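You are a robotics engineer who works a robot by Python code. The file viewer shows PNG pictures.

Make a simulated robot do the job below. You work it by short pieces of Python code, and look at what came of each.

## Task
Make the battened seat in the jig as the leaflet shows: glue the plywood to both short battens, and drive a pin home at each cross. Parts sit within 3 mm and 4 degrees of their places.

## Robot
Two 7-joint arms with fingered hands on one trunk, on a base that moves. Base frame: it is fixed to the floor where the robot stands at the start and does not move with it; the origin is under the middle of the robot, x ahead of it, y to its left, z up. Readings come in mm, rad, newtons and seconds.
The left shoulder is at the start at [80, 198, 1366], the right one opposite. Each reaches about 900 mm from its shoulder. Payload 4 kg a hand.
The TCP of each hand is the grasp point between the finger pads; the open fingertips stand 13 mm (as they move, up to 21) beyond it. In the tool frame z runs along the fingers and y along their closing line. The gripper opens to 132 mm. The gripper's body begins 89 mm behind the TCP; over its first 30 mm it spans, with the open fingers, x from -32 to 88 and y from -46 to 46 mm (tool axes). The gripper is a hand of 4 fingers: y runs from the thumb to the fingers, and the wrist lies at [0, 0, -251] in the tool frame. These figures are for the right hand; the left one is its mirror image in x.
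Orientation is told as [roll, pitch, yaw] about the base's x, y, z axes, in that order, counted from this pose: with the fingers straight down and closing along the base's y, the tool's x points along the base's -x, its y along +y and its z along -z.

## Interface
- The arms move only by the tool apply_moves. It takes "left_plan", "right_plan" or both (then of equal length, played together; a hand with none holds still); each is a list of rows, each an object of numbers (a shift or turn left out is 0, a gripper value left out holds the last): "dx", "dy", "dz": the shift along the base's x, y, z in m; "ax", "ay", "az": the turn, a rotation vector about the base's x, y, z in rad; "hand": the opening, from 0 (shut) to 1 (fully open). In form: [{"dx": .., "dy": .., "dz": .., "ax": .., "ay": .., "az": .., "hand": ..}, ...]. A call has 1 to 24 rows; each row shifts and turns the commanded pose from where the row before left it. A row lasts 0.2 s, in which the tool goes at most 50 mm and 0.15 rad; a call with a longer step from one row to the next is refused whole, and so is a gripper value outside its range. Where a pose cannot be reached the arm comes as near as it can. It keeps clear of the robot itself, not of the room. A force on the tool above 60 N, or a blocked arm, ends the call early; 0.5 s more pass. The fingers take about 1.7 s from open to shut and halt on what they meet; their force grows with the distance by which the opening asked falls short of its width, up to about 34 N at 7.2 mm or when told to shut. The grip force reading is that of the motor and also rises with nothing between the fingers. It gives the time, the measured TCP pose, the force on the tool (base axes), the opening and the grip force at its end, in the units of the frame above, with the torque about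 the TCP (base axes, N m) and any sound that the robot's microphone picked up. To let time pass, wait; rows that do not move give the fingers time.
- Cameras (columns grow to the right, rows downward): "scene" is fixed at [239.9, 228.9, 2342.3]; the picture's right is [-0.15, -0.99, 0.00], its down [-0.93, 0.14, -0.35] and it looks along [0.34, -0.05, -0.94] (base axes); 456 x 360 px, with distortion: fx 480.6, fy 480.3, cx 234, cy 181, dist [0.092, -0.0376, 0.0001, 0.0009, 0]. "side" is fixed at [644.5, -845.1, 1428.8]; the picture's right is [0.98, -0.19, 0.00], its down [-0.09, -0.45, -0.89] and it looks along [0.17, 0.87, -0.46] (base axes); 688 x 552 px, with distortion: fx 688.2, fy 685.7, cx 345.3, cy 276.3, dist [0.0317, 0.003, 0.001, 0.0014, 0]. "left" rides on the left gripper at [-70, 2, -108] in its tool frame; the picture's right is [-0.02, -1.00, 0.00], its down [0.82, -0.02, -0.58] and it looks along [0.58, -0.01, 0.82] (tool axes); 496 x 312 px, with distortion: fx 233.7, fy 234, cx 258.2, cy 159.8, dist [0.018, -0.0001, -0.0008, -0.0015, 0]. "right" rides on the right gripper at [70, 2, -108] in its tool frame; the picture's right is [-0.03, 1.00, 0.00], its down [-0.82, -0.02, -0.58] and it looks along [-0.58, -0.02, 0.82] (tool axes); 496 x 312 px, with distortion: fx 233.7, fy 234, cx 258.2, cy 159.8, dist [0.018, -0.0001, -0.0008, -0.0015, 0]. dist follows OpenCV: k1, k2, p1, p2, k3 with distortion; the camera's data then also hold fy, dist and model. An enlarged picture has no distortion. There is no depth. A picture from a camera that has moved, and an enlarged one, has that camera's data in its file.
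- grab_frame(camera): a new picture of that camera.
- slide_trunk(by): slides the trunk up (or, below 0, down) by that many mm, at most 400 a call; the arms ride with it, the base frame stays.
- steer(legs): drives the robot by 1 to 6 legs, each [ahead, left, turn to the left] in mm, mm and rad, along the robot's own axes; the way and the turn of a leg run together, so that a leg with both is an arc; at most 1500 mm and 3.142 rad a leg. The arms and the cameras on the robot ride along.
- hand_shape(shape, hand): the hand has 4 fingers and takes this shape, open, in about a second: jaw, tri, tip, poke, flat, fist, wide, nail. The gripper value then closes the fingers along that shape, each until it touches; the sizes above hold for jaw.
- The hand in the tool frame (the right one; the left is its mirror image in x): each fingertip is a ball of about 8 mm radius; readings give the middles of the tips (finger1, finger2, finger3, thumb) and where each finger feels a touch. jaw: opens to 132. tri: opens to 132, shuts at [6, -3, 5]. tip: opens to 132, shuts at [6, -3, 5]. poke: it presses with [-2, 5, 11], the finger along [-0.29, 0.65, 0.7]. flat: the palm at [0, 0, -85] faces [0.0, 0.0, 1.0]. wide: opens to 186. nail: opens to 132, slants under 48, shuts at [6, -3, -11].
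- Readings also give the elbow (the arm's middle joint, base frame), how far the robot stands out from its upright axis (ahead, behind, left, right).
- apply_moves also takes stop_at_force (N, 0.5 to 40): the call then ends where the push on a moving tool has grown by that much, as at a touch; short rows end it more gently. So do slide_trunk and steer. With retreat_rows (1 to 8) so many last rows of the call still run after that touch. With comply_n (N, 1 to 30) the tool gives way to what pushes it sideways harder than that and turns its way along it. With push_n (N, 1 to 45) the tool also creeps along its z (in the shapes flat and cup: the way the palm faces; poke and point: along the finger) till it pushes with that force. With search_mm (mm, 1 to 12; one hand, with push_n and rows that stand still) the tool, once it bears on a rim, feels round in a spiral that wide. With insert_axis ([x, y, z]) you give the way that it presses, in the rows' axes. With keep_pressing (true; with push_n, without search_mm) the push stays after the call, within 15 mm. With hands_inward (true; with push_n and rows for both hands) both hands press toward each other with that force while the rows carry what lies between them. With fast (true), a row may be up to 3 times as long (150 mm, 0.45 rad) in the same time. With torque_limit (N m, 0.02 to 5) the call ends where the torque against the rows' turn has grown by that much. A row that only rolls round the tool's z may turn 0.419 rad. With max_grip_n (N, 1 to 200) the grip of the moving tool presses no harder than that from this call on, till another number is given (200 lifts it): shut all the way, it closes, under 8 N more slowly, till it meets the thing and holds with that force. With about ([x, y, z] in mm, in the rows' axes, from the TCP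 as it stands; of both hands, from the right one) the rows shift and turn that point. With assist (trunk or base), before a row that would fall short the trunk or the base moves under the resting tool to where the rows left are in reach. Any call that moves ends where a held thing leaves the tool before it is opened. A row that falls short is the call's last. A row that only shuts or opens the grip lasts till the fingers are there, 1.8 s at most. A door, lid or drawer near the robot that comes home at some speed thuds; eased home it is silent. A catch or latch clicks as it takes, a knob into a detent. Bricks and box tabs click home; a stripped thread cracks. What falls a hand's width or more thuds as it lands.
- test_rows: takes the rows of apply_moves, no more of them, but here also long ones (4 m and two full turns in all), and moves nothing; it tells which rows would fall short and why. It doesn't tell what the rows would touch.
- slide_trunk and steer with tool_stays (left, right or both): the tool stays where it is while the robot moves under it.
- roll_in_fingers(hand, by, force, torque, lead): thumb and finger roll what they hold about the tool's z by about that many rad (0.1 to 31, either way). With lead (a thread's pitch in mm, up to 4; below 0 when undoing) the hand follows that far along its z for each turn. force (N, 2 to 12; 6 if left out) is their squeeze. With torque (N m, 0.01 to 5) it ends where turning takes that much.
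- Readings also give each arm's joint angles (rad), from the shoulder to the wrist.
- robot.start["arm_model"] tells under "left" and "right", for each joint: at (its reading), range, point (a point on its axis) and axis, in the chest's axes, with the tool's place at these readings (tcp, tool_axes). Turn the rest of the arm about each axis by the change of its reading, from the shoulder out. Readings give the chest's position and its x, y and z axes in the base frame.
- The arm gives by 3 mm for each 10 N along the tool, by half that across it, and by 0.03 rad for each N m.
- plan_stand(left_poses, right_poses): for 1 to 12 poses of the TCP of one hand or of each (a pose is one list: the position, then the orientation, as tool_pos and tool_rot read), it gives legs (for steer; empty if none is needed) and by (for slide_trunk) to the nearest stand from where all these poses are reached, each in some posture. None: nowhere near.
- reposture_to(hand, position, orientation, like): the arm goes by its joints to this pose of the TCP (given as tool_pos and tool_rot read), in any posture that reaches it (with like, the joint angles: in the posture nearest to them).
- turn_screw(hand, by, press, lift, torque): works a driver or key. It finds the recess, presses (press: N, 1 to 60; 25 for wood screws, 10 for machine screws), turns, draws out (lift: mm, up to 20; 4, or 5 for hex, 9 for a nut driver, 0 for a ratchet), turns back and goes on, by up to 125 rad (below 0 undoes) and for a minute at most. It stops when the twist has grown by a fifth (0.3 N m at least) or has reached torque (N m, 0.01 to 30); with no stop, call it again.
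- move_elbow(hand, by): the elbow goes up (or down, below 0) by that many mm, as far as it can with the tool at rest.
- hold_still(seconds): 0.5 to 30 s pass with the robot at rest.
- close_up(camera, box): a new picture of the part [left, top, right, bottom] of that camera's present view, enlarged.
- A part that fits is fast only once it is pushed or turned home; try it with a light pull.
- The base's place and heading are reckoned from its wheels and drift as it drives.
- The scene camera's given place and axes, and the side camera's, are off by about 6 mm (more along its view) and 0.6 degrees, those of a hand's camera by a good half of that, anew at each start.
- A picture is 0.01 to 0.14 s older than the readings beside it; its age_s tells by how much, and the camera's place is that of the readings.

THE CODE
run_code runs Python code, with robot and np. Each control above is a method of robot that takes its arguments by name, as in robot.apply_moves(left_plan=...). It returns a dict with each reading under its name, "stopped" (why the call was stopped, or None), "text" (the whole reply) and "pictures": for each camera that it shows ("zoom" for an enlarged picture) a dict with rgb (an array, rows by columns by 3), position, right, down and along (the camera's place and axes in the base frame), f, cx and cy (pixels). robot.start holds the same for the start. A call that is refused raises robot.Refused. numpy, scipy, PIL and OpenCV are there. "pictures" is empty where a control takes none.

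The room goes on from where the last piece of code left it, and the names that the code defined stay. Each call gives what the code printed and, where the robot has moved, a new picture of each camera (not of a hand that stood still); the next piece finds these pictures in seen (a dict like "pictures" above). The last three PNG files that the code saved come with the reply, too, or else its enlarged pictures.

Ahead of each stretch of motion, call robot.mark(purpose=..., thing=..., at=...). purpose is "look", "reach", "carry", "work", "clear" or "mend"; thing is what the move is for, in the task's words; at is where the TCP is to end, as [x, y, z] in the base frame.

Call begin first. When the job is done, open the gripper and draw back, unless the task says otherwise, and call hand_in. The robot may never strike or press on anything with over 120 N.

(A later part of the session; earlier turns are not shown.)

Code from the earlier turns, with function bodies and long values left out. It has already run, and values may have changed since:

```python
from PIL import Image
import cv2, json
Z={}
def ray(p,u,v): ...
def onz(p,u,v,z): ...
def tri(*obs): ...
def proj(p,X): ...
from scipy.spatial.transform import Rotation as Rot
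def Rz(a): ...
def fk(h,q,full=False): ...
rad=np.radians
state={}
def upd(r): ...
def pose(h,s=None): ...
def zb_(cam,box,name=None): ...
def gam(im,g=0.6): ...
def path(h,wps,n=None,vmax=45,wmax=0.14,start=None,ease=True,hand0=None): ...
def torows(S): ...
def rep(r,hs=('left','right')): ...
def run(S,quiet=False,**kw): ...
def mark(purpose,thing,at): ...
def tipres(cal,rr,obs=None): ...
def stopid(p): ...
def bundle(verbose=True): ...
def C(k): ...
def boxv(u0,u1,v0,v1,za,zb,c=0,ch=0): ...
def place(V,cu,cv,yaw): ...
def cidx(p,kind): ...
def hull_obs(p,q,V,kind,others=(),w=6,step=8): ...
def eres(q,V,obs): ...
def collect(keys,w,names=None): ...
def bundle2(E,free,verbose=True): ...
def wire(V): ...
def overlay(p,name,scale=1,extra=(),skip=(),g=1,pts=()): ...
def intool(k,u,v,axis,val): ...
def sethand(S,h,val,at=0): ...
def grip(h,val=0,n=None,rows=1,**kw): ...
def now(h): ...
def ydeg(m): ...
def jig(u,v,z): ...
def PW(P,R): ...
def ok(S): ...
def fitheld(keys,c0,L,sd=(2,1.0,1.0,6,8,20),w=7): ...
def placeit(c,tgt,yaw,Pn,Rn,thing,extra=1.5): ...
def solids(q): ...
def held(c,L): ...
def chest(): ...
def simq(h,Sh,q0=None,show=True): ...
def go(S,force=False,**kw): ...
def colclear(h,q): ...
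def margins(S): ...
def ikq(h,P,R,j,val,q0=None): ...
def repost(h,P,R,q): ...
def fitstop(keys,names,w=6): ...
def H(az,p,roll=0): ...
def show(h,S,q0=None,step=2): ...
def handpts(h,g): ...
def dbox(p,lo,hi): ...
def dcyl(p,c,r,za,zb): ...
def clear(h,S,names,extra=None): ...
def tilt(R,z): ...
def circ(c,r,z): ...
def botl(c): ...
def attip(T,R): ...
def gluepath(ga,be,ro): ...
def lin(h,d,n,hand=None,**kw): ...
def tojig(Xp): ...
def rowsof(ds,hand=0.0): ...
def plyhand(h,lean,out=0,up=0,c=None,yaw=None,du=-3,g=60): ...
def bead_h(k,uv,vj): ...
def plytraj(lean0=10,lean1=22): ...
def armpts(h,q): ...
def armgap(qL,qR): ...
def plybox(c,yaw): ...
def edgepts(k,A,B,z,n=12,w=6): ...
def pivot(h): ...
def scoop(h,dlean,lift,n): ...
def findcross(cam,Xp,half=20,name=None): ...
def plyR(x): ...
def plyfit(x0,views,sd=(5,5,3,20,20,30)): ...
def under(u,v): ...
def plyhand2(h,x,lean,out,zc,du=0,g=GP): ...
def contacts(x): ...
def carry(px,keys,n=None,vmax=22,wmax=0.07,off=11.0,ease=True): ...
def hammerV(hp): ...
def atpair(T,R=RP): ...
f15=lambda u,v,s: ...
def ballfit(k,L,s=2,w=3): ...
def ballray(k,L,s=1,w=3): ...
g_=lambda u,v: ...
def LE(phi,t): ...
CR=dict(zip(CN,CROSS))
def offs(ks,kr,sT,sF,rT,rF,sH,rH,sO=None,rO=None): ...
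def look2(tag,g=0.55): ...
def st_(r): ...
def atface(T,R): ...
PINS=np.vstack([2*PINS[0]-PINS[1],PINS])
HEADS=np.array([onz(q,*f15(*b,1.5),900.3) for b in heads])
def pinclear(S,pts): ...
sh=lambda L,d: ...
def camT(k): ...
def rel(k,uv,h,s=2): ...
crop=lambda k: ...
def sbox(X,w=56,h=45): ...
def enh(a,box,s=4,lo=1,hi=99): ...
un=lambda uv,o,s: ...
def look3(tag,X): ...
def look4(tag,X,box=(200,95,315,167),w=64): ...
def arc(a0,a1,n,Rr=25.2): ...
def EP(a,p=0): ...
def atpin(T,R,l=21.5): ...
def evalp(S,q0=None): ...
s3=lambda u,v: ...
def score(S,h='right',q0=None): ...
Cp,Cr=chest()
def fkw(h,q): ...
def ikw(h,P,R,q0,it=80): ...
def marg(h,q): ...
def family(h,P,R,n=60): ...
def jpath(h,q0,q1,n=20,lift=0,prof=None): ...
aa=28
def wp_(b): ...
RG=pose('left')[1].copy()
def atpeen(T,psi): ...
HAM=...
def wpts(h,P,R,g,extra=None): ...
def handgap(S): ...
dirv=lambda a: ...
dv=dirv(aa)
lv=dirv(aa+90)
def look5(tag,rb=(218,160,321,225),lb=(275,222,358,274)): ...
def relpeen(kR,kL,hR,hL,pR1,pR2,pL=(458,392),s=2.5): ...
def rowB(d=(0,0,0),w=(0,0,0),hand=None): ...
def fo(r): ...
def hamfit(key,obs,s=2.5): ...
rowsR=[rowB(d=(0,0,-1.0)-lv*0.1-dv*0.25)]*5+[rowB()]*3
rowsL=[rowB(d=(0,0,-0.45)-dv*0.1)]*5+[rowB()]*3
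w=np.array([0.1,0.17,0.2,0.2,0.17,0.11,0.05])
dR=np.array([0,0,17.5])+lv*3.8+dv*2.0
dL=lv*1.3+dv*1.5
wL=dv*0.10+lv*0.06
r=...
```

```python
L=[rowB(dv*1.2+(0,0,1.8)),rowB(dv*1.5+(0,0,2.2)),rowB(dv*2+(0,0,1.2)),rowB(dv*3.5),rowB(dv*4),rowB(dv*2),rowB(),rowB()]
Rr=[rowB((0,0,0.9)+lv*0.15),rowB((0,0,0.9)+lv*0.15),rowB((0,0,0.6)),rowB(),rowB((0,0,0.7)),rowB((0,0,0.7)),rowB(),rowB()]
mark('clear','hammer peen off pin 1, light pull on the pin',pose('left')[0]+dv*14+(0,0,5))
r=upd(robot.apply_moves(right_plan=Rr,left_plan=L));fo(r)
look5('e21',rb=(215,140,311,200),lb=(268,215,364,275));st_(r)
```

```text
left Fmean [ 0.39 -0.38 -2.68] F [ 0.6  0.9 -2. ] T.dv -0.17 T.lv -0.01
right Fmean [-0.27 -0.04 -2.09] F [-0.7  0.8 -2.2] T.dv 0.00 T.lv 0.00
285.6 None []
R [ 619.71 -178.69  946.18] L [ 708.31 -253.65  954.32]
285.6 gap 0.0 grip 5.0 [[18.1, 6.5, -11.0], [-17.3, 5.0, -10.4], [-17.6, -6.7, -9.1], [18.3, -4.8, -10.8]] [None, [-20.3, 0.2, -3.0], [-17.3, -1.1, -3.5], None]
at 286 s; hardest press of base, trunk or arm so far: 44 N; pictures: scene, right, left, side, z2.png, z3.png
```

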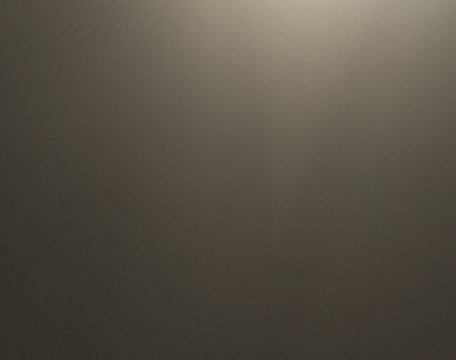

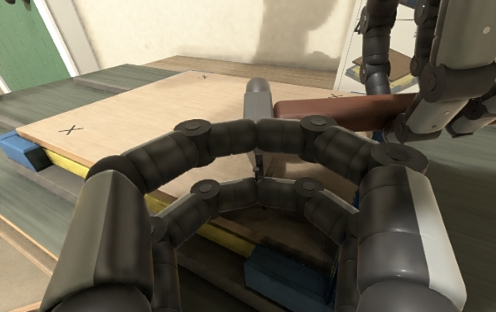

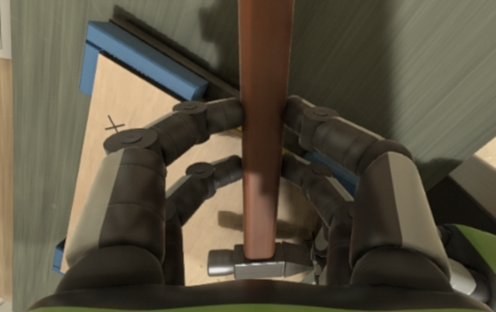

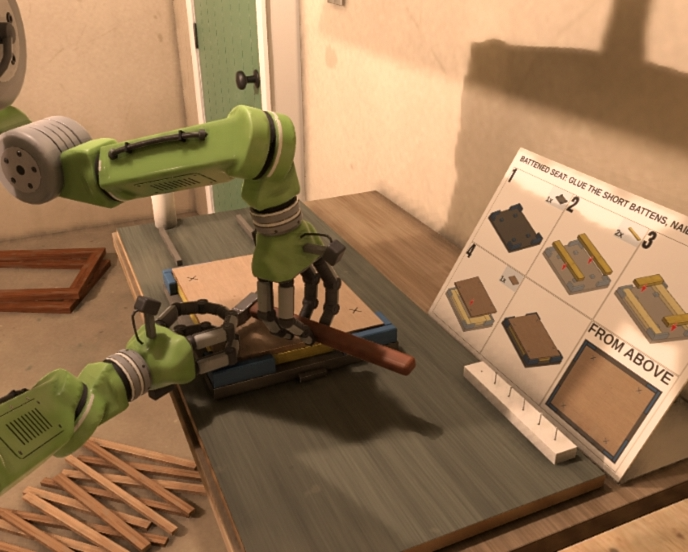

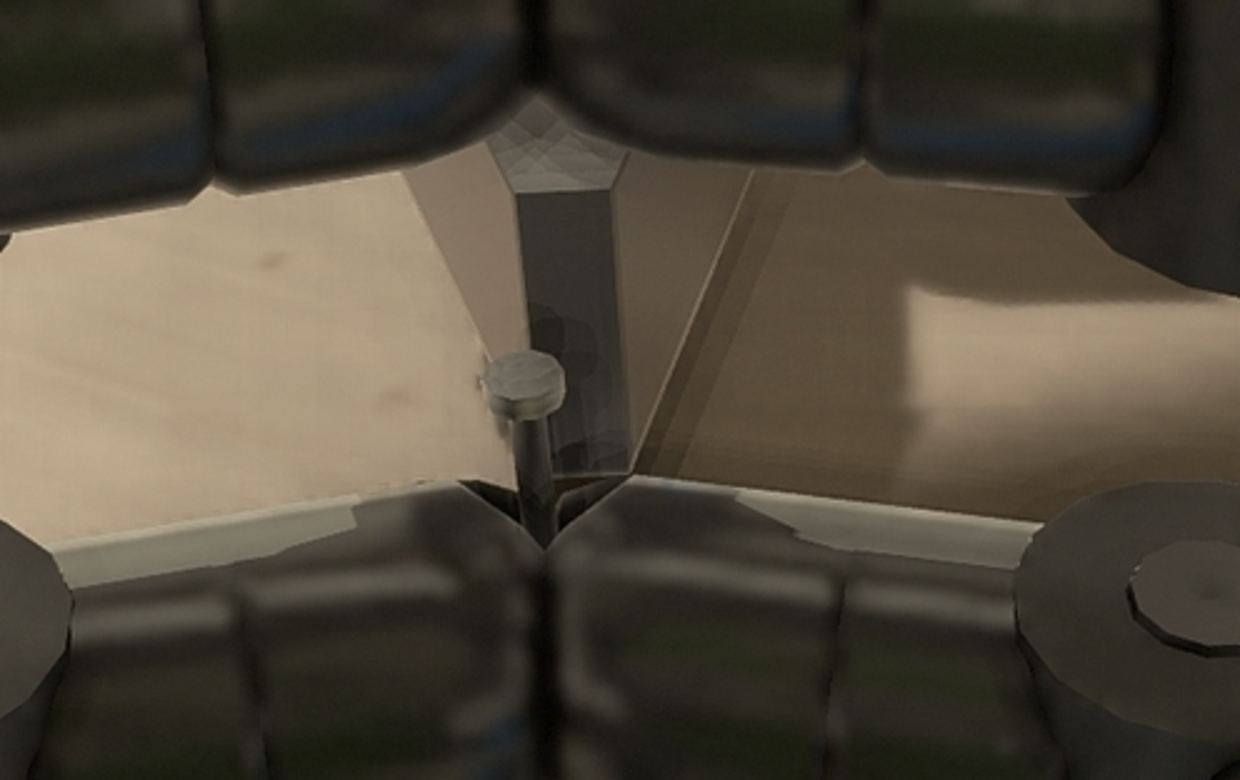

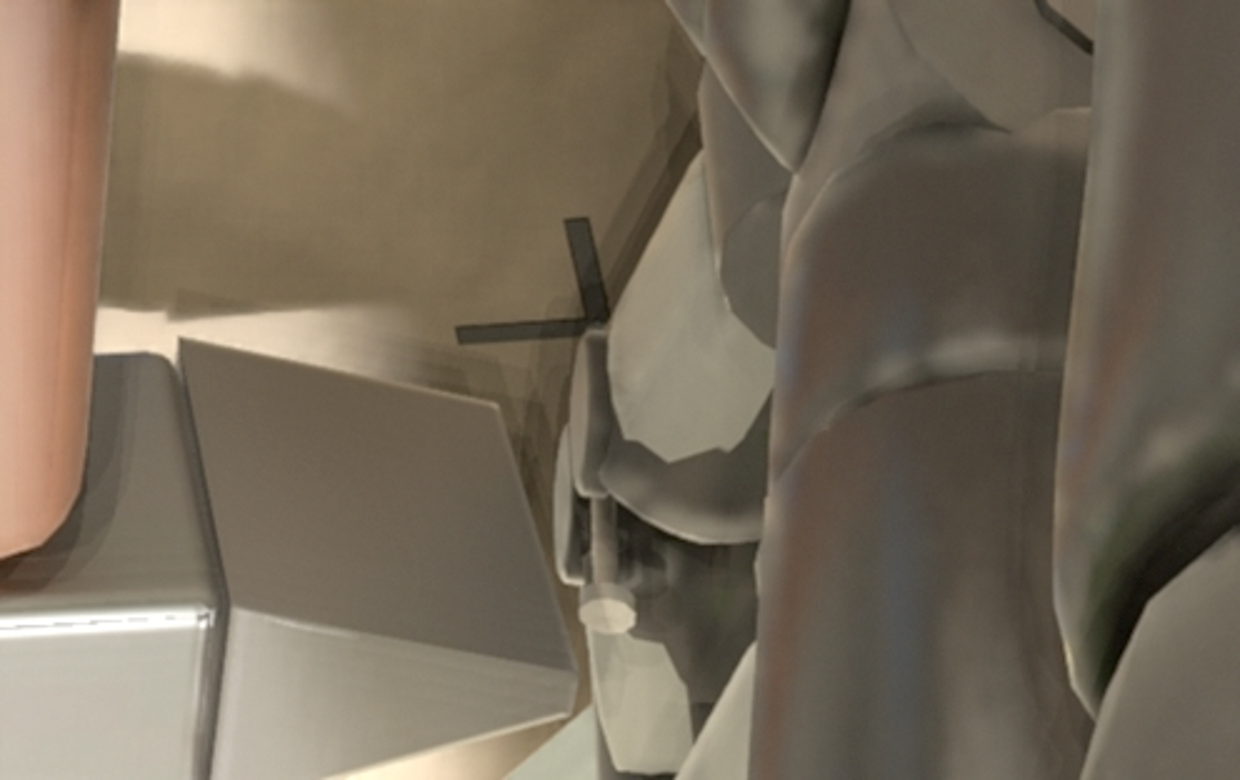

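```python
hd,e3=tri((C('Re21'),*f15(524,375,2.5)),(C('Le21'),*f15(608,616,2.5)));print(hd,e3)
cxL=onz(C('Le21'),*f15(598,324,2.5),913.2);print('cross by left cam',cxL)
hL=onz(C('Le21'),*f15(608,616,2.5),hd[2]);print('along',(hL-cxL)@dv,'left',(hL-cxL)@lv)
x=hamfit('Le21',{'eb':(498,405),'bb':(180,338),'bt':(230,610),'et':(575,672)})
P,R=C('Le21')['toolf'];print('left hand tilt vs GH',np.degrees(Rot.from_matrix(R@(Rz(rad(aa))@RG).T).as_rotvec())@np.c_[dv,lv,(0,0,1)])
print(state['left_fingertips'],state['left_touch'])
```

```text
[ 617.05 -179.66  937.89] [1.0, 1.0]
cross by left cam [ 616.72 -180.96  913.2 ]
along 0.5522576564493028 left -0.4346391590246736
in-grip rot deg [-5.4  5.9 -0.8] t [ 0.8 -0.9 -0.6] res 0.95
world tilt vs hanging ref (about dv, lv, z) deg [ -1.6 -11.8   1.4]
left hand tilt vs GH [-7.28 -6.48 -0.33]
[[-18.4, 14.4, 2.2], [17.3, 13.8, 2.2], [17.7, -18.9, 6.6], [-19.6, -19.4, 5.9]] [[-18.4, 8.8, 2.1], [18.3, 9.0, 3.2], [17.3, -14.3, 6.0], [-18.7, -15.0, 4.3]]
at 286 s; hardest press of base, trunk or arm so far: 44 N; pictures: none, as the robot has not moved
```

```python
q=zb_('side',[0,270,260,480]);Z['sw']=q;q=C('sw');P,R=C('Re21')['toolf']
im=cv2.resize(gam(q['rgb'],0.7),None,fx=2,fy=2,interpolation=cv2.INTER_CUBIC)
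for (z,rr) in ((-112,35),(-140,35),(-175,32),(-215,35),(-251,40)):
    X=P+R@np.array([0,0,z]);uv=(proj(q,X)+0.5)*2-0.5;d=(X-q['position'])@q['along']
    cv2.circle(im,tuple(int(c) for c in uv),int(rr*q['f']/d*2),(0,0,255),1,cv2.LINE_AA)
qq=np.array(state['right_joint angles']);_,_,pts,axs=fk('right',qq,True);pw=pts@Cr.T+Cp;print(np.round(pw))
Image.fromarray(im).save('z1.png')
for uv in ((1205,592),(0,590)): print(intool('Re21',*f15(*uv,2.5),0,-7.5))
```

```text
[[ 372. -356. 1469.]
 [ 372. -356. 1369.]
 [ 310. -485. 1282.]
 [ 287. -536. 1119.]
 [ 318. -468. 1047.]
 [ 399. -296.  964.]
 [ 461. -263.  964.]]
[ -7.5   25.57 -17.39]
[ -7.5  -21.67 -15.74]
at 286 s; hardest press of base, trunk or arm so far: 44 N; pictures: z1.png
```

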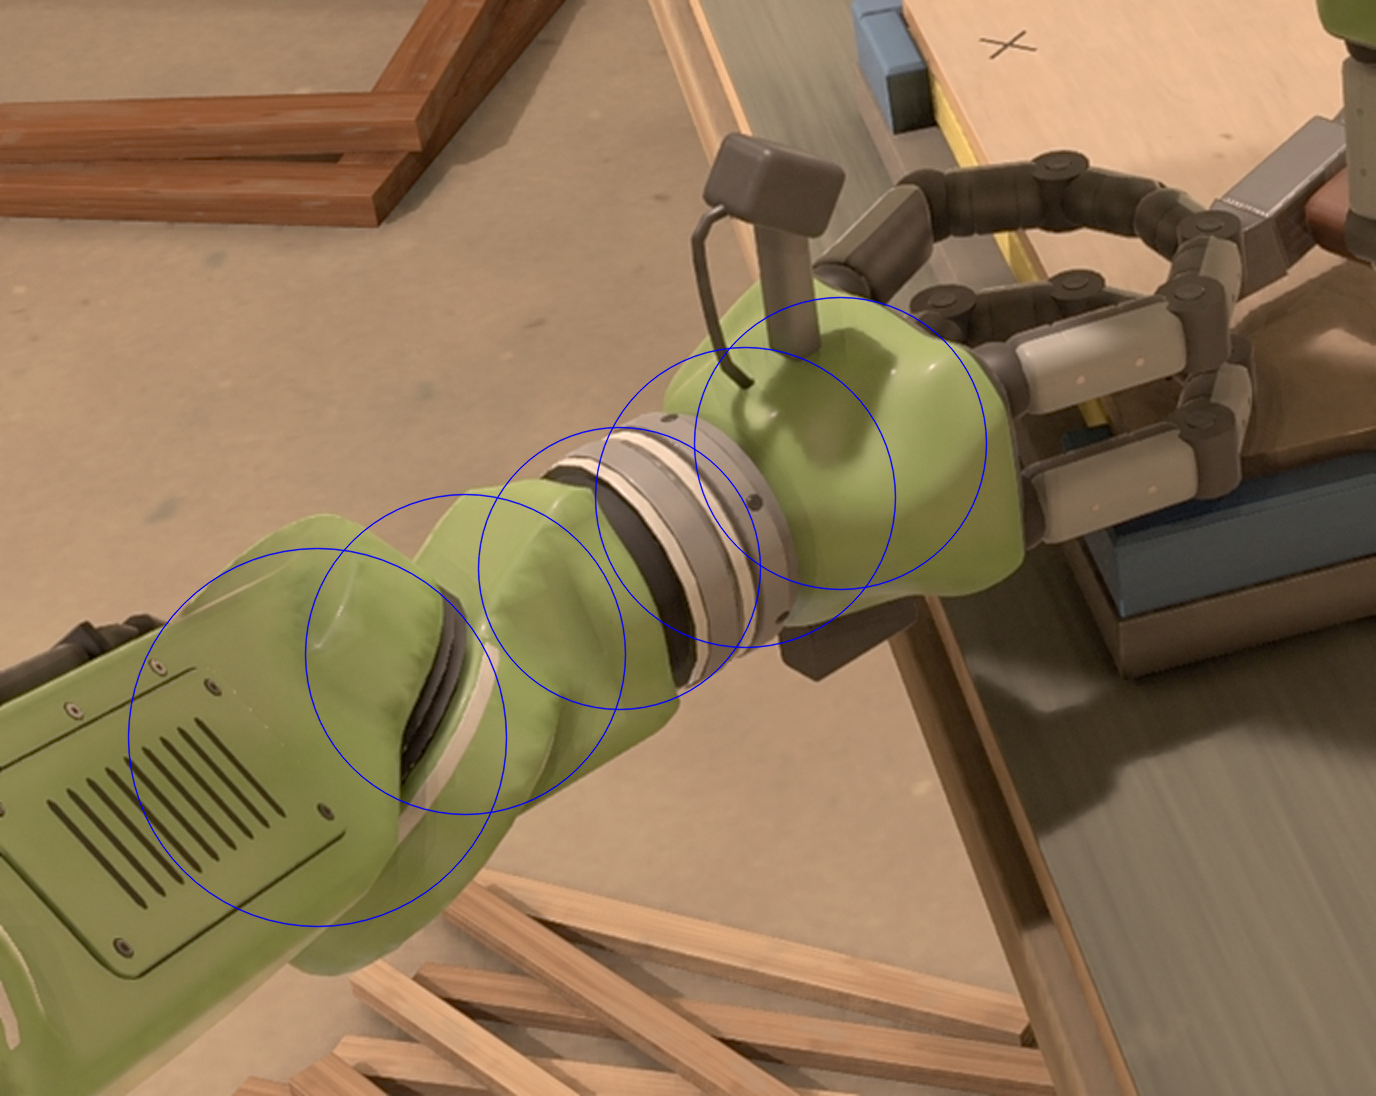

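```python
q=zb_('side',[125,355,205,419]);Z['sw2']=q;q=C('sw2');Image.fromarray(gam(q['rgb'],0.55)).resize((1376,1104),Image.BICUBIC).save('z1.png')
q=C('sw')
for uv in ((782,630),(783,662),(820,680),(915,625),(916,600)):
    o,d=ray(q,*f15(*uv,2));o=R.T@(o-P);d=R.T@d
    print(uv,[np.round(o+d*(y-o[1])/d[1]).tolist() for y in (0,15,30)])
```

```text
(782, 630) [[-40.0, 0.0, -136.0], [-28.0, 15.0, -146.0], [-15.0, 30.0, -156.0]]
(783, 662) [[-49.0, 0.0, -137.0], [-36.0, 15.0, -147.0], [-23.0, 30.0, -157.0]]
(820, 680) [[-60.0, 0.0, -128.0], [-47.0, 15.0, -138.0], [-34.0, 30.0, -148.0]]
(915, 625) [[-61.0, 0.0, -98.0], [-48.0, 15.0, -109.0], [-35.0, 30.0, -120.0]]
(916, 600) [[-54.0, 0.0, -97.0], [-41.0, 15.0, -108.0], [-28.0, 30.0, -119.0]]
at 286 s; hardest press of base, trunk or arm so far: 44 N; pictures: z1.png
```

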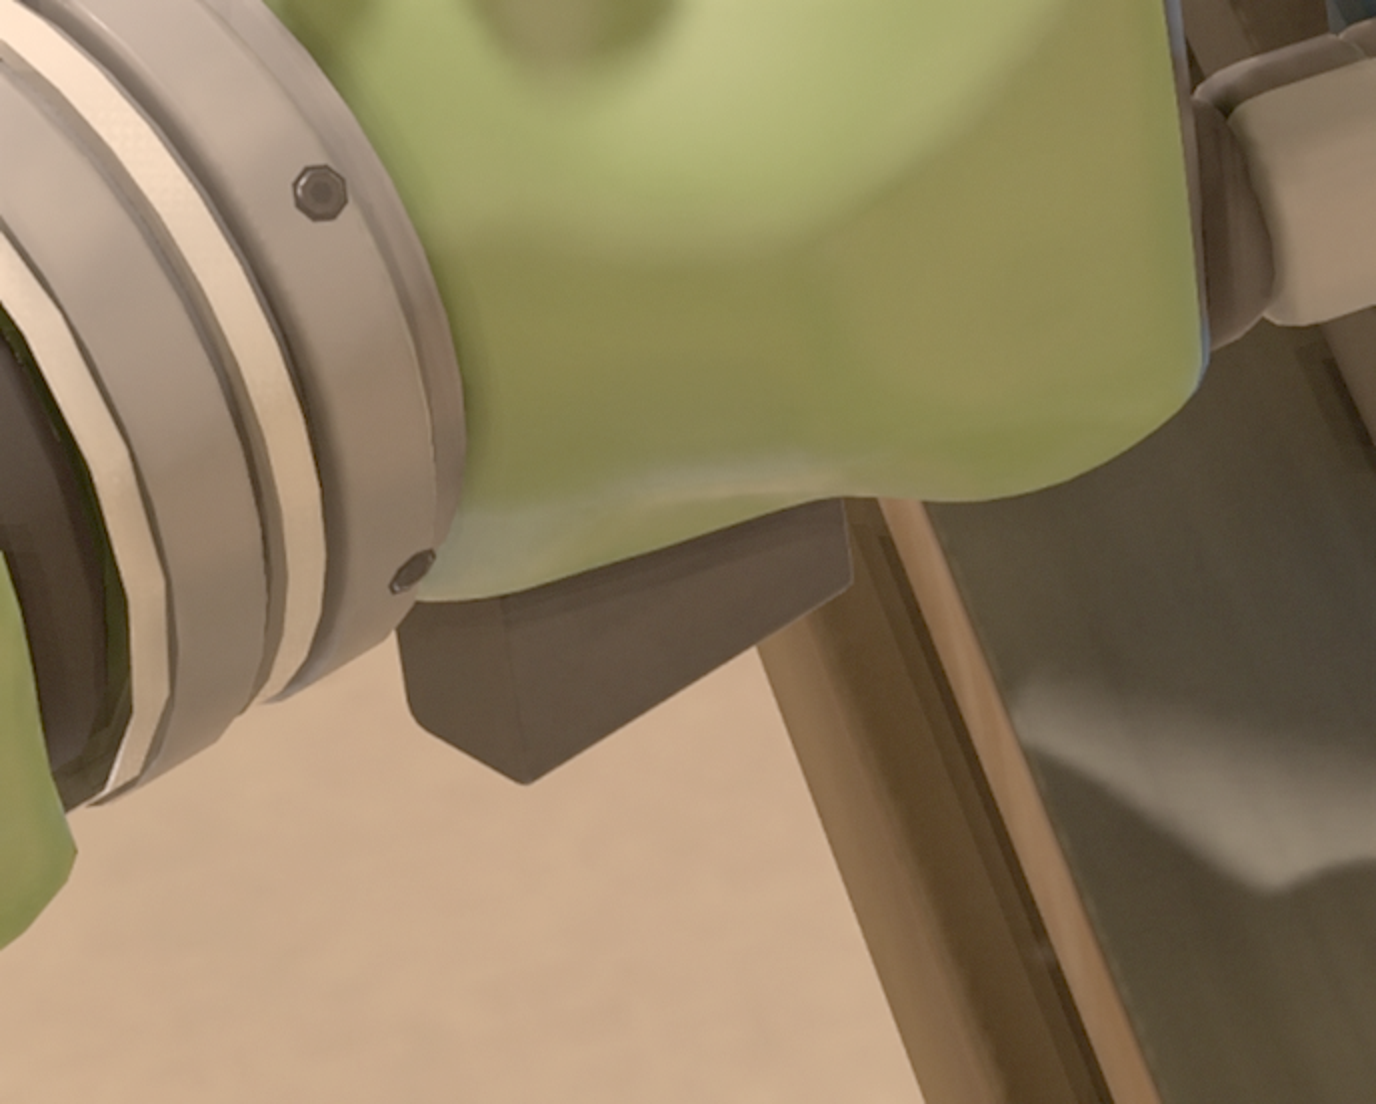

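```python
RLe8=C('Le8')['toolf'][1].copy();PEEN0=np.array([106.4,-42.8,17.0]);cg=np.array([0,0,6.])
dv28=dirv(28)
def hamset(x):
    global RIN,PEENT,HAMT
    RIN=Rot.from_rotvec(x[:3]).as_matrix();PEENT=cg+x[3:]+RIN@(PEEN0-cg)
    HAMT=np.c_[(HAM[:,:3]+np.c_[np.zeros((len(HAM),2)),HAM[:,0]*2.9/106]-cg)@RIN.T+cg+x[3:],HAM[:,3]]
def atpeen(T,psi):
    R=Rz(rad(psi-28))@Rot.from_rotvec(dv28*rad(1.5)).as_matrix()@RLe8@RIN.T
    return np.array(T,float)-R@PEENT,R
hamset(x);print(PEENT)
BALL=np.array([-18,0,-11.3])
def atcage(T,a,p):
    "T: point of the pin's axis level with the lower balls' centres"
    R=EP(a,p);return np.array(T,float)-dirv(a)*7.2-R@BALL,R
def handpts(h,g):
    s=1 if h=='right' else -1;P=[]
    if h=='right':
        ch=[(g/2+5.6,-11.3,8.5),(g/2*0.9+24.5,-16.5,10.5),(g/2*0.4+52,-42,11),(33,-90,12)]
    else:
        yt=g/2+8;yd=np.interp(g,[0,45,65,132],[25,41,48,67.6]);ym=np.interp(g,[0,65,132],[47,54,55]);ch=[(yt,5,9.5),(yd,-17,11.5),(ym,-50,13.5),(30,-95,14)]
    for x_ in(-18,18):
        for sy in(-1,1):
            J=np.array([(x_,sy*y,z,r_) for y,z,r_ in ch]);P+=list(J)+list((J[1:]+J[:-1])/2)
    P+=[(0,18,-112,33),(0,-18,-112,33),(0,0,-140,35),(0,0,-175,33),(0,0,-215,42),(0,0,-251,55),(s*72,0,-112,20),(s*50,0,-120,10),(-s*49,0,-107,6.5),(-s*49,0,-128,6.5)]
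    return np.array(P,float)
def handgap(S):
    o=[]
    for l,r_ in zip(S['left'],S['right']):
        a=wpts('left',*l,HAMT);b=wpts('right',*r_)
        o.append((np.linalg.norm(a[:,None,:3]-b[None,:,:3],axis=2)-a[:,None,3]-b[None,:,3]).min())
    return np.round(o).astype(int)
print(PINS,HEADS)
qR=np.array(state['right_joint angles'],float);qL=np.array(state['left_joint angles'],float)
for nm,T,a in (('blk',(916,-390.2,896),-25),('FL',CR['FL']+(0,0,21),10),('FR',CR['FR']+(0,0,21),0),('NL',CR['NL']+(0,0,21),20),('NL',CR['NL']+(0,0,21),28)):
    P,R=atcage(T,a,16);q,e=ikw('right',P,R,[-0.8,-0.3,0.3,1.5,0.9,0.8,0.4]);print(nm,a,np.round(P),np.round(q,2),round(e,3),'col',round(colclear('right',q)),clear('right',[(P,R,0)],['top','bench','fences']))
    if nm!='blk':
        Pl,Rl=atpeen(np.array(T)+(0,0,6)-dirv(a)*2,a);ql,e=ikw('left',Pl,Rl,qL);print('   left',np.round(Pl),np.round(ql,2),round(e,3),'col',round(colclear('left',ql)),'gap',round(armgap(ql,q)),clear('left',[(Pl,Rl,0.15)],['top','leaflet'],HAMT))
```

```text
[107.38 -44.52   9.45]
[[ 916.79 -360.26  884.5 ]
 [ 916.02 -390.18  884.5 ]
 [ 915.26 -420.09  884.5 ]
 [ 914.43 -450.15  884.5 ]
 [ 913.55 -480.2   884.5 ]
 [ 912.76 -510.15  884.5 ]] [[ 917.1  -358.59  900.3 ]
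 [ 917.51 -388.24  900.3 ]
 [ 916.92 -421.    900.3 ]
 [ 916.   -448.43  900.3 ]
 [ 915.49 -479.73  900.3 ]
 [ 914.78 -508.31  900.3 ]]
blk -25 [ 924. -394.  910.] [-0.19 -0.22  0.49  1.18  1.69  0.73 -0.37] 0.0 col 56 {'top': array([33]), 'bench': array([17]), 'fences': array([38])}
FL 10 [823.  18. 948.] [-1.   -0.07  0.49  1.12  1.65  0.99 -0.48] 0.0 col 120 {'top': array([11]), 'bench': array([55]), 'fences': array([22])}
   left [872. -83. 956.] [-0.2   0.24  1.07  0.4   0.83 -2.14  1.1 ] 0.0 col 123 gap 62 {'top': array([25]), 'leaflet': array([74])}
FR 0 [ 821. -184.  948.] [-0.69 -0.52  0.6   1.47  1.75  0.85 -0.52] 0.0 col 102 {'top': array([11]), 'bench': array([55]), 'fences': array([21])}
   left [ 852. -291.  955.] [-0.57  0.68  0.67  0.24  0.71 -1.94  1.17] 0.0 col 155 gap 88 {'top': array([25]), 'leaflet': array([87])}
NL 20 [627.  21. 948.] [-1.47 -0.4   0.52  1.46  1.5   1.35 -0.52] 0.0 col 117 {'top': array([12]), 'bench': array([56]), 'fences': array([15])}
   left [693. -69. 956.] [-0.26 -0.78  1.65  0.94  0.91 -2.27  1.42] 0.0 col 60 gap 57 {'top': array([25]), 'leaflet': array([206])}
NL 28 [627.  23. 948.] [-1.41 -0.5   0.55  1.52  1.61  1.11 -0.5 ] 0.0 col 124 {'top': array([12]), 'bench': array([56]), 'fences': array([15])}
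   left [705. -58. 956.] [-0.22 -0.75  1.65  0.91  0.89 -2.25  1.51] 0.0 col 52 gap 75 {'top': array([25]), 'leaflet': array([179])}
at 286 s; hardest press of base, trunk or arm so far: 44 N; pictures: none, as the robot has not moved
```

```python
STAND={'NR':np.array([617,-180.5,913.2])}
def standpts(): return np.vstack([p+np.c_[np.zeros((4,2)),[5,12,19,24]] for p in STAND.values()])
def standclear(h,S,pts=None):
    pts=standpts() if pts is None else pts;o=[]
    for P,R,g in S:
        w=wpts(h,P,R,g,HAMT if h=='left' else None);o.append((np.linalg.norm(w[:,None,:3]-pts[None],axis=2)-w[:,3:4]).min()-1.8)
    return np.round(o).astype(int)
AB=-25;PB=16
def pinat(i,h=11.5): return PINS[i]+(HEADS[i]-PINS[i])*h/15.8
Ppre,Rpre=atcage(pinat(1)-dirv(AB)*22+(0,0,6),AB,PB);print(Ppre)
PR0,RR0=pose('right');PL0,RL0=pose('left')
g=12/132
WR=[(PR0-dv28*5+(0,0,34),EP(27,3),g),((690,-255,990),EP(12,9),g),((800,-335,965),EP(-10,14),g),(Ppre,Rpre,g)]
Pl,Rl=atpeen(CR['FL']+dirv(10)*38+(0,0,31),10);print(Pl)
Rm=Rot.from_rotvec(Rot.from_matrix(Rl@RL0.T).as_rotvec()*0.15).as_matrix()@RL0
WL=[(PL0+dv28*25+(0,0,22),Rm),((830,-150,980),Rot.from_rotvec(Rot.from_matrix(Rl@RL0.T).as_rotvec()*0.7).as_matrix()@RL0),(Pl,Rl)]
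SL=path('left',WL,n=13);SR=path('right',WR,n=14,hand0=g)
SR=[(PR0,RR0,0)]+[(PR0,RR0,g)]*3+SR[1:]
SL=SL+[SL[-1]]*(len(SR)-len(SL))
S={'left':SL,'right':SR}
print(handgap(S));print(standclear('left',SL),standclear('right',SR))
print(clear('left',SL,['top','leaflet'],HAMT));print(clear('right',SR,['top','bench','fences']))
QL=show('left',SL);QR=show('right',SR);print([round(armgap(a,b)) for a,b in zip(QL,QR)]);print(np.round(np.abs(np.diff(QR,axis=0)).max(0),2))
print([round(np.linalg.norm(b[0]-a[0])) for a,b in zip(SR[:-1],SR[1:])])
```

```text
[ 904.98 -383.12  916.19]
[911.37 -76.   959.7 ]
[  0  14  27  54  80  96 105 111 118 129 146 151 139 124 102  82  73  71]
[ -4   6  30  57  84 112 140 161 182 202 220 239 252 259 259 259 259 259] [  0   4   4   4   6  22  22  29  38  61  84  96 103  86  75  70  72  75]
{'top': array([12, 22, 36, 40, 42, 44, 46, 47, 47, 45, 41, 37, 34, 34, 34, 34, 34, 34]), 'leaflet': array([174, 174, 172, 159, 148, 137, 126, 115, 102,  88,  74,  58,  48,  42,  42,  42,  42,  42])}
{'top': array([ 4,  4,  4,  4, 19, 41, 47, 50, 51, 51, 51, 48, 48, 51, 55, 46, 36, 31]), 'bench': array([23, 23, 23, 23, 40, 66, 73, 78, 82, 83, 80, 75, 69, 62, 51, 38, 28, 23]), 'fences': array([ 6,  6,  6,  6, 22, 44, 50, 47, 50, 56, 57, 54, 44, 42, 43, 42, 33, 31])}
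left end [-0.17, 0.5, 0.86, 0.34, 0.83, -2.14, 1.07] min [-0.77, -0.39, 0.86, 0.34, 0.58, -2.23, 1.07] max [-0.17, 0.5, 1.52, 0.75, 0.86, -2.07, 1.92] err 0.001
   [108, 104, 82, 77, 94, 124, 156, 163, 163]
right end [-0.23, -0.44, 0.86, 1.03, 1.66, 0.78, -0.36] min [-1.25, -1.15, 0.49, 1.03, 0.86, 0.4, -0.43] max [-0.23, -0.44, 0.99, 1.92, 1.77, 0.97, 0.39] err 0.001
   [141, 141, 150, 142, 86, 70, 70, 62, 48]
[96, 107, 127, 147, 161, 154, 163, 178, 194, 207, 218, 224, 223, 223, 224, 219, 215, 211]
[0.27 0.15 0.11 0.12 0.17 0.25 0.2 ]
[0, 0, 0, 15, 22, 30, 34, 34, 34, 34, 34, 34, 34, 34, 34, 24, 12]
at 286 s; hardest press of base, trunk or arm so far: 44 N; pictures: none, as the robot has not moved
```

```python
rows={h:torows(s) for h,s in S.items()}
print(rows['right'][0],ok(S))
mark('reach','pin 2 in its block (hammer goes ahead to the far left cross)',Ppre)
r=run(S);st_(r)
Z['Rf1']=zb_('right',[190,120,330,208]);Image.fromarray(gam(Z['Rf1']['rgb'],0.8)).resize((1240,780),Image.BICUBIC).save('z2.png')
Z['sf1']=zb_('side',sbox(pinat(1),64,51));Image.fromarray(gam(Z['sf1']['rgb'],0.7)).resize((1376,1104),Image.BICUBIC).save('z1.png')
Z['sNR']=zb_('side',sbox(STAND['NR']+(0,0,10),50,40));Image.fromarray(gam(Z['sNR']['rgb'],0.7)).resize((1376,1104),Image.BICUBIC).save('z3.png')
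```

```text
{'dx': 0.0, 'dy': 0.0, 'dz': 0.0, 'ax': 0.0, 'ay': 0.0, 'az': 0.0, 'hand': 0.09090909090909091} True
t 290.2 stopped None
left [912.12 -76.92 959.4 ] rpy [ -2.52  -3.95 -81.51] F [-0.07 -0.7  -3.4 ] T [-0.16, -0.03, 0.0] gap 20.1 grip 34.1 q [-0.178, 0.482, 0.873, 0.346, 0.812, -2.128, 1.068]
right [ 907.63 -383.62  916.2 ] rpy [  0.74  74.08 155.81] F [0.12 0.07 0.9 ] T [-0.02, -0.0, -0.01] gap 11.2 grip 0.1 q [-0.225, -0.471, 0.925, 0.948, 1.606, 0.759, -0.281]
  > left_touch: [[-18.9, 11.6, 3.8], [17.9, 11.1, 4.0], [17.6, -12.9, 5.8], [-18.0, -12.1, 4.6]]
  > left joints allow a turn about the tool's z of: [4.189, -1.92]
  > right joints allow a turn about the tool's z of: [3.491, -3.142]
  > hardest press of base, trunk or arm so far: 44 N
  > stops so far: 3
290.2 gap 11.2 grip 0.1 [[18.6, 13.7, -10.6], [-18.3, 14.0, -10.8], [-17.8, -14.0, -11.2], [17.4, -13.6, -11.0]] None
at 290 s; hardest press of base, trunk or arm so far: 44 N; pictures: scene, right, left, side, z2.png, z1.png, z3.png
```

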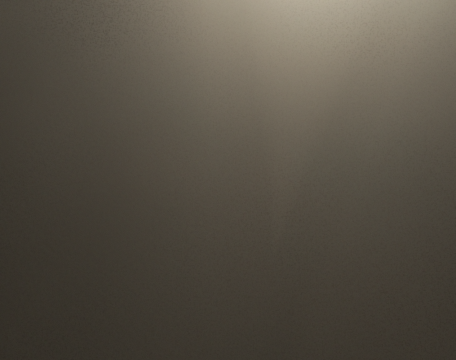

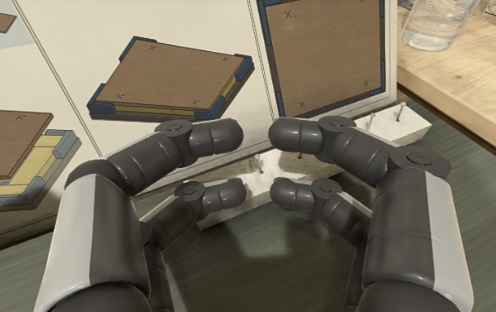

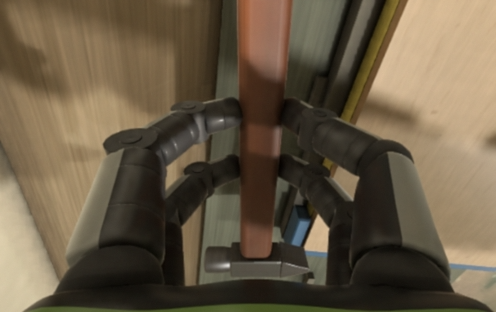

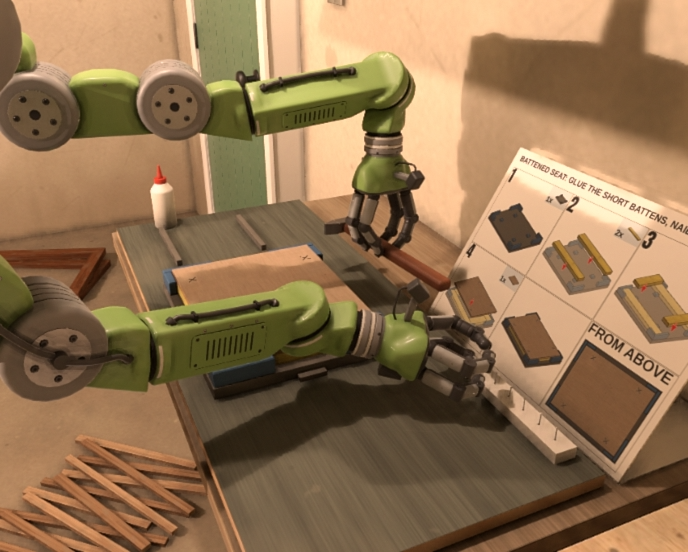

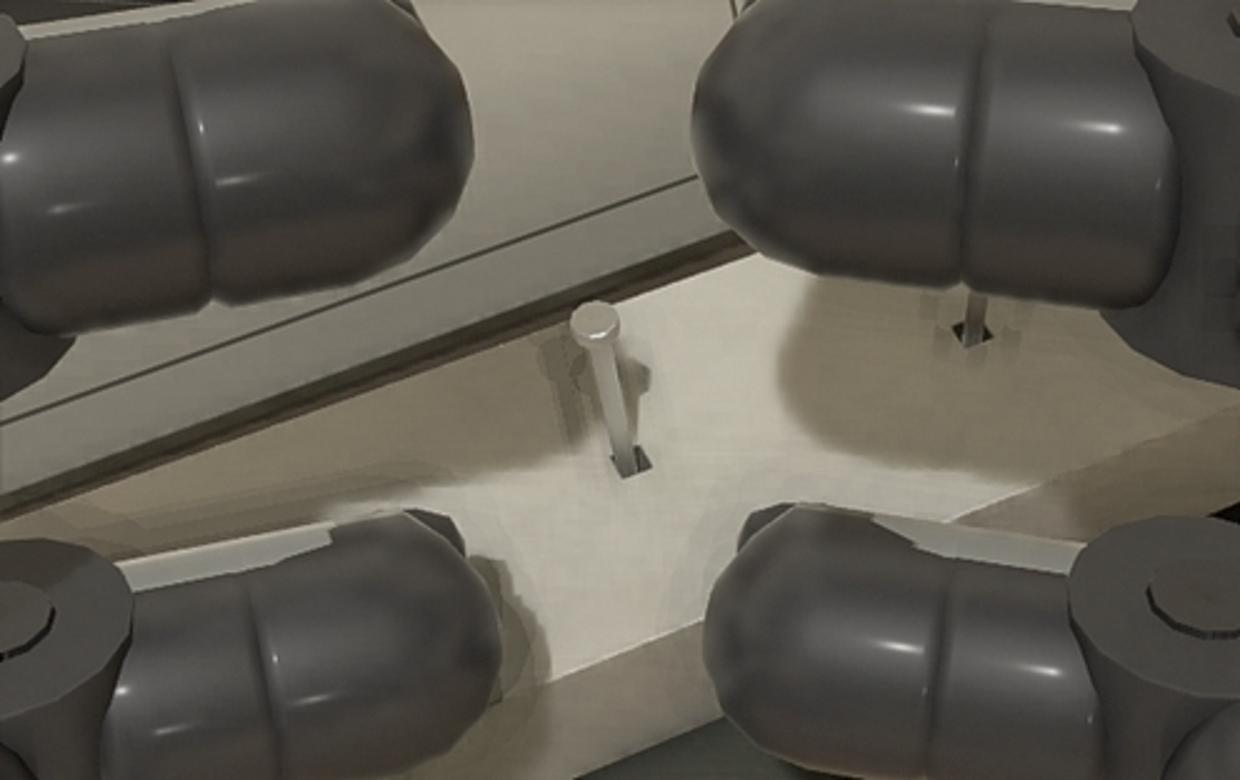

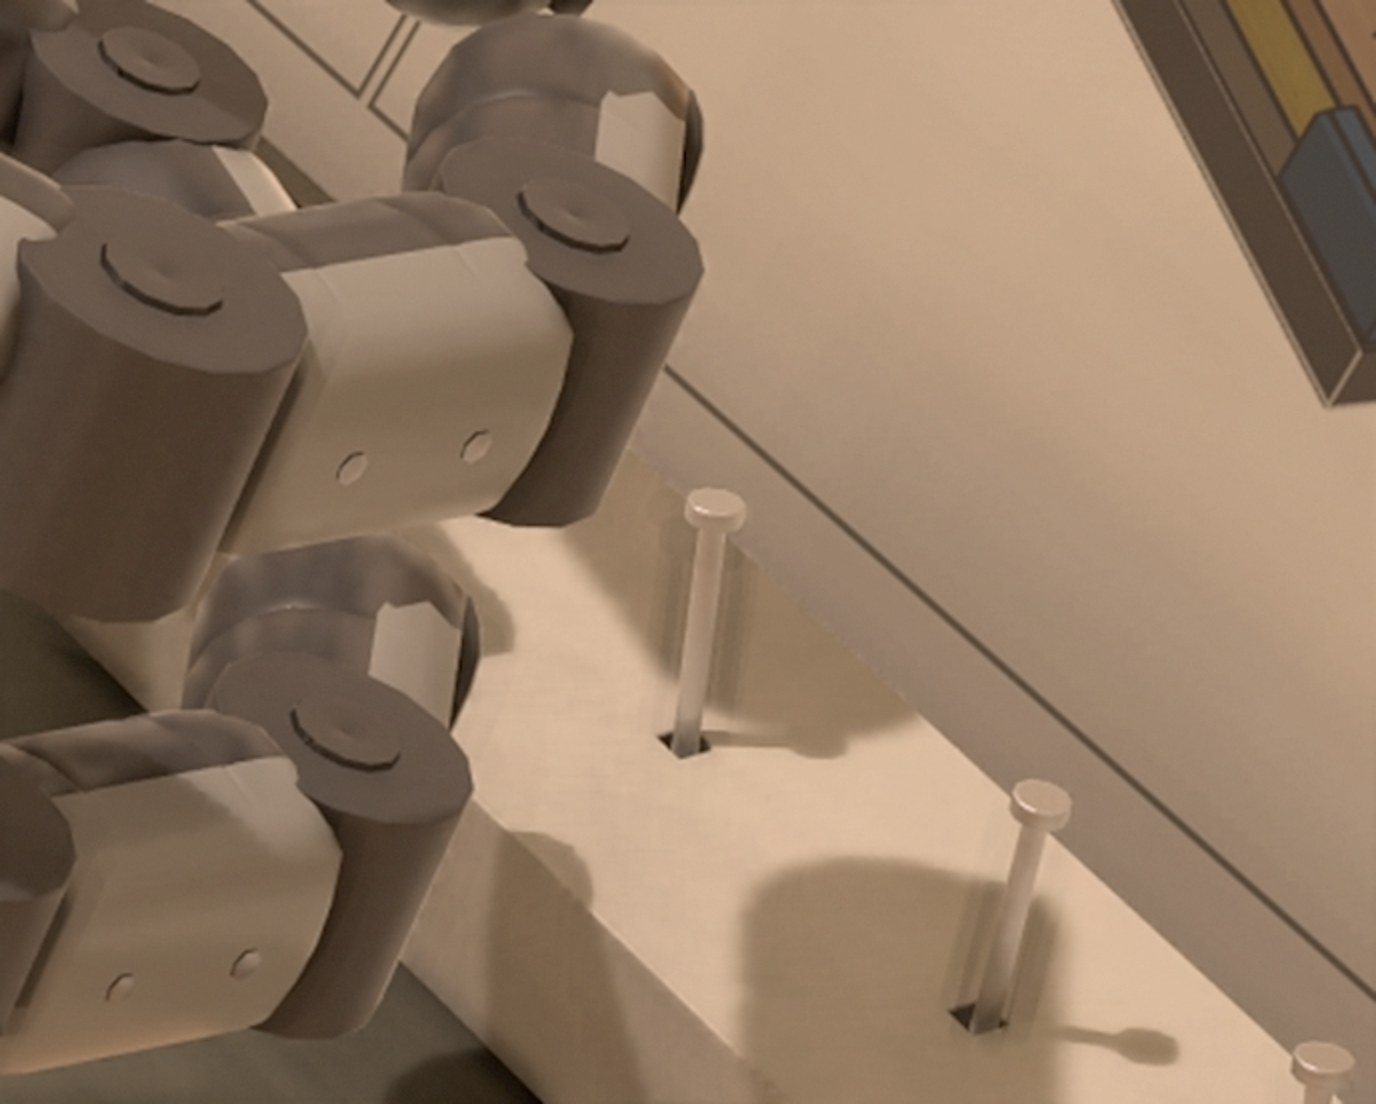

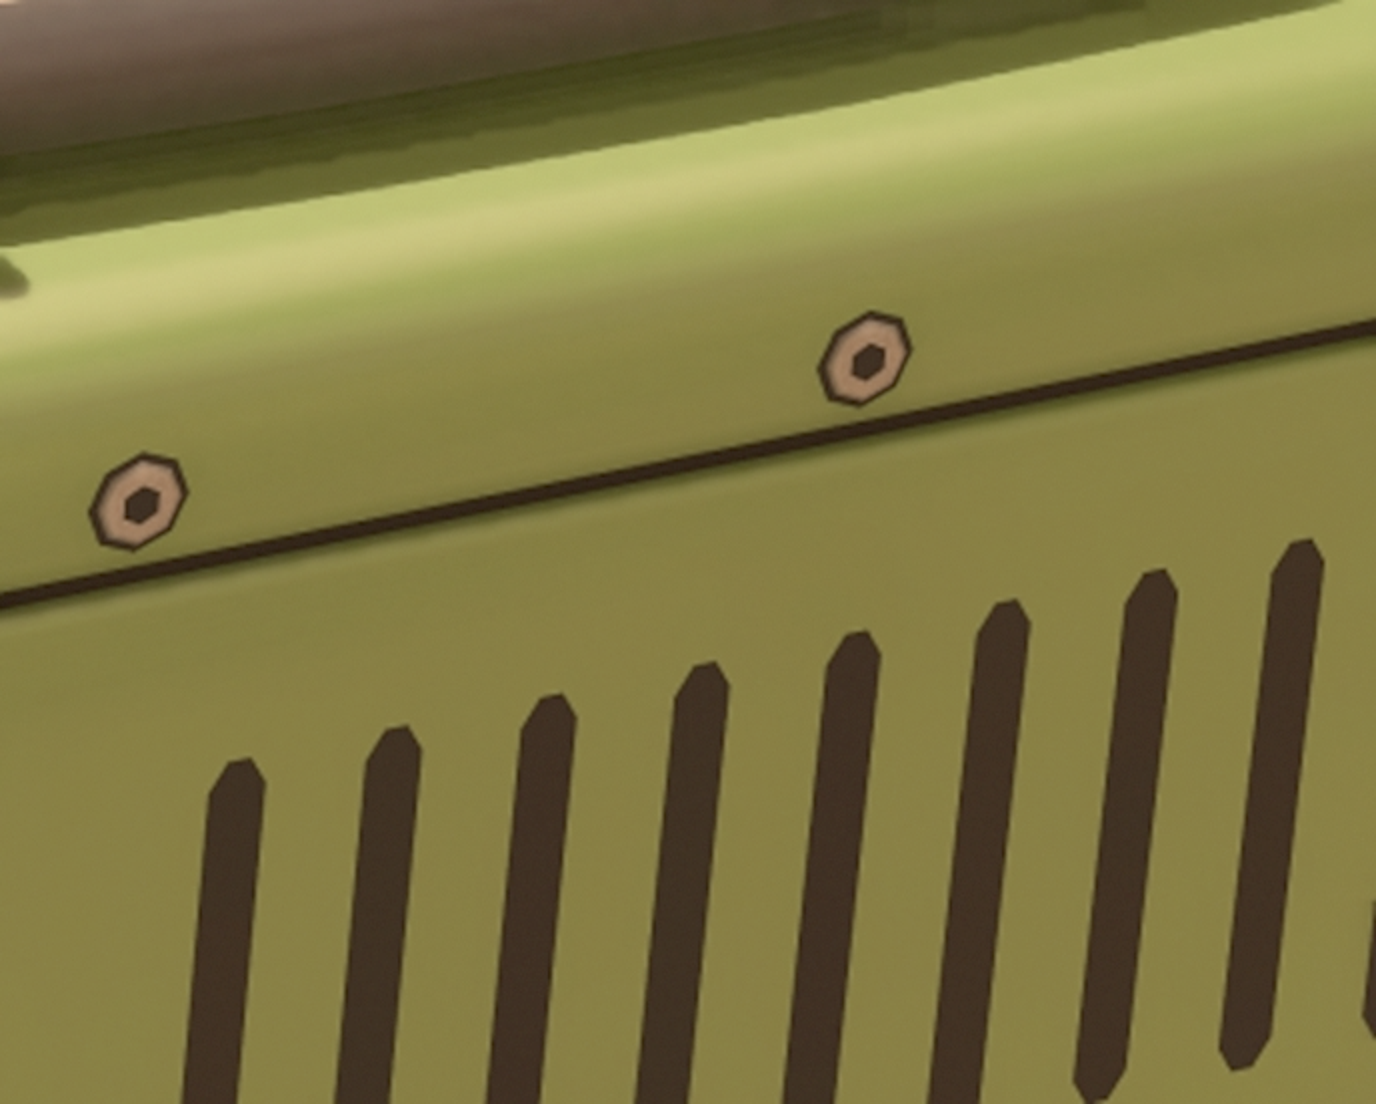

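```python
qr,qs=C('Rf1'),C('sf1');P,R=qr['toolf'];print(P)
ho,e1=tri((qr,*f15(630,461,2.5)),(qs,*f15(685,743,2)))
sh,e1b=tri((qr,*f15(624,462,2.5)),(qs,*f15(686,746,2)))
hd,e2=tri((qr,*f15(595,319,2.5)),(qs,*f15(715,503,2)))
kn,e3=tri((qr,*f15(1210,592,2.5)),(qs,*f15(346,730,2)))
ho3,e4=tri((qr,*f15(972,332,2.5)),(qs,*f15(977,1019,2)))
for n_,x_,e in(('hole',ho,e1),('shank',sh,e1b),('head',hd,e2),('knuckle',kn,e3),('hole3',ho3,e4)): print(n_,np.round(x_,2),e,'tool',np.round(R.T@(x_-P),2))
print('hole on z',onz(qr,*f15(630,461,2.5),884.5),onz(qr,*f15(972,332,2.5),884.5),np.linalg.norm(onz(qr,*f15(630,461,2.5),884.5)-onz(qr,*f15(972,332,2.5),884.5)))
print('knuckle by right cam',intool('Rf1',*f15(1210,592,2.5),0,-7.5),intool('Rf1',*f15(1210,592,2.5),0,-8.5))
print('mid between lower balls', intool('Rf1',*f15(603,645,2.5),0,-18))
```

```text
[ 907.33 -383.83  916.88]
hole [ 916.26 -390.54  884.86] [0.7, 0.7] tool [-27.81   2.2   19.29]
shank [ 916.67 -390.23  884.34] [0.8, 0.8] tool [-28.24   1.74  19.66]
head [ 917.86 -388.75  901.11] [0.8, 0.8] tool [-11.98  -0.03  15.5 ]
knuckle [ 875.94 -408.93  910.33] [0.7, 0.7] tool [-11.35  35.95 -15.4 ]
hole3 [ 915.45 -420.8   884.95] [0.8, 0.8] tool [-24.54  29.99  30.82]
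hole on z [ 917.39 -390.9   884.5 ] [ 916.72 -421.42  884.5 ] 30.52671577680706
knuckle by right cam [ -7.5   34.46 -18.58] [ -8.5   34.88 -17.47]
mid between lower balls [-18.     0.09 -10.62]
at 290 s; hardest press of base, trunk or arm so far: 44 N; pictures: none, as the robot has not moved
```

```python
db,lb_=dirv(AB),dirv(AB+90)
T=np.array([917.3,-389.2,896.9])-lb_*0.6+db*0.3
Pt,Rt=atcage(T,AB,PB);d=Pt-P;print(d,np.degrees(Rot.from_matrix(Rt@R.T).as_rotvec()))
mark('reach','pin 2 in its block',Pt)
w=np.array([0.15,0.3,0.3,0.17,0.08])
r=upd(robot.apply_moves(right_plan=[rowB(d*x) for x in w]));rep(r,('right',))
def look6(tag,X,rb=(218,160,321,225),w=48):
    Z['R'+tag]=zb_('right',list(rb));Image.fromarray(gam(Z['R'+tag]['rgb'],0.8)).resize((1240,780),Image.BICUBIC).save('z2.png')
    Z['s'+tag]=zb_('side',sbox(X,w,int(w*0.8)));a=Z['s'+tag]['rgb'];Image.fromarray(gam(a,0.7)).resize((a.shape[1]*2,a.shape[0]*2),Image.BICUBIC).save('z1.png');print(C('R'+tag)['toolf'][0])
look6('f2',pinat(1));print(Pt)
```

```text
[17.8  -9.68 -5.79] [ 0.25 -0.02 -0.12]
t 291.4 stopped None
right [ 925.26 -393.96  909.3 ] rpy [  0.74  74.08 155.81] F [ 0.53  0.07 -1.  ] T [0.02, 0.0, -0.01] gap 11.2 grip 0.0 q [-0.188, -0.391, 0.881, 0.894, 1.6, 0.714, -0.253]
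  > left_touch: [[-18.1, 11.9, 3.7], [18.6, 12.0, 4.1], [17.8, -12.0, 5.3], [-17.5, -12.1, 4.7]]
  > right joints allow a turn about the tool's z of: [3.491, -3.142]
  > hardest press of base, trunk or arm so far: 44 N
  > stops so far: 3
[ 925.6  -392.76  909.4 ]
[ 925.13 -393.52  911.09]
at 291 s; hardest press of base, trunk or arm so far: 44 N; pictures: scene, right, side, z2.png, z1.png
```

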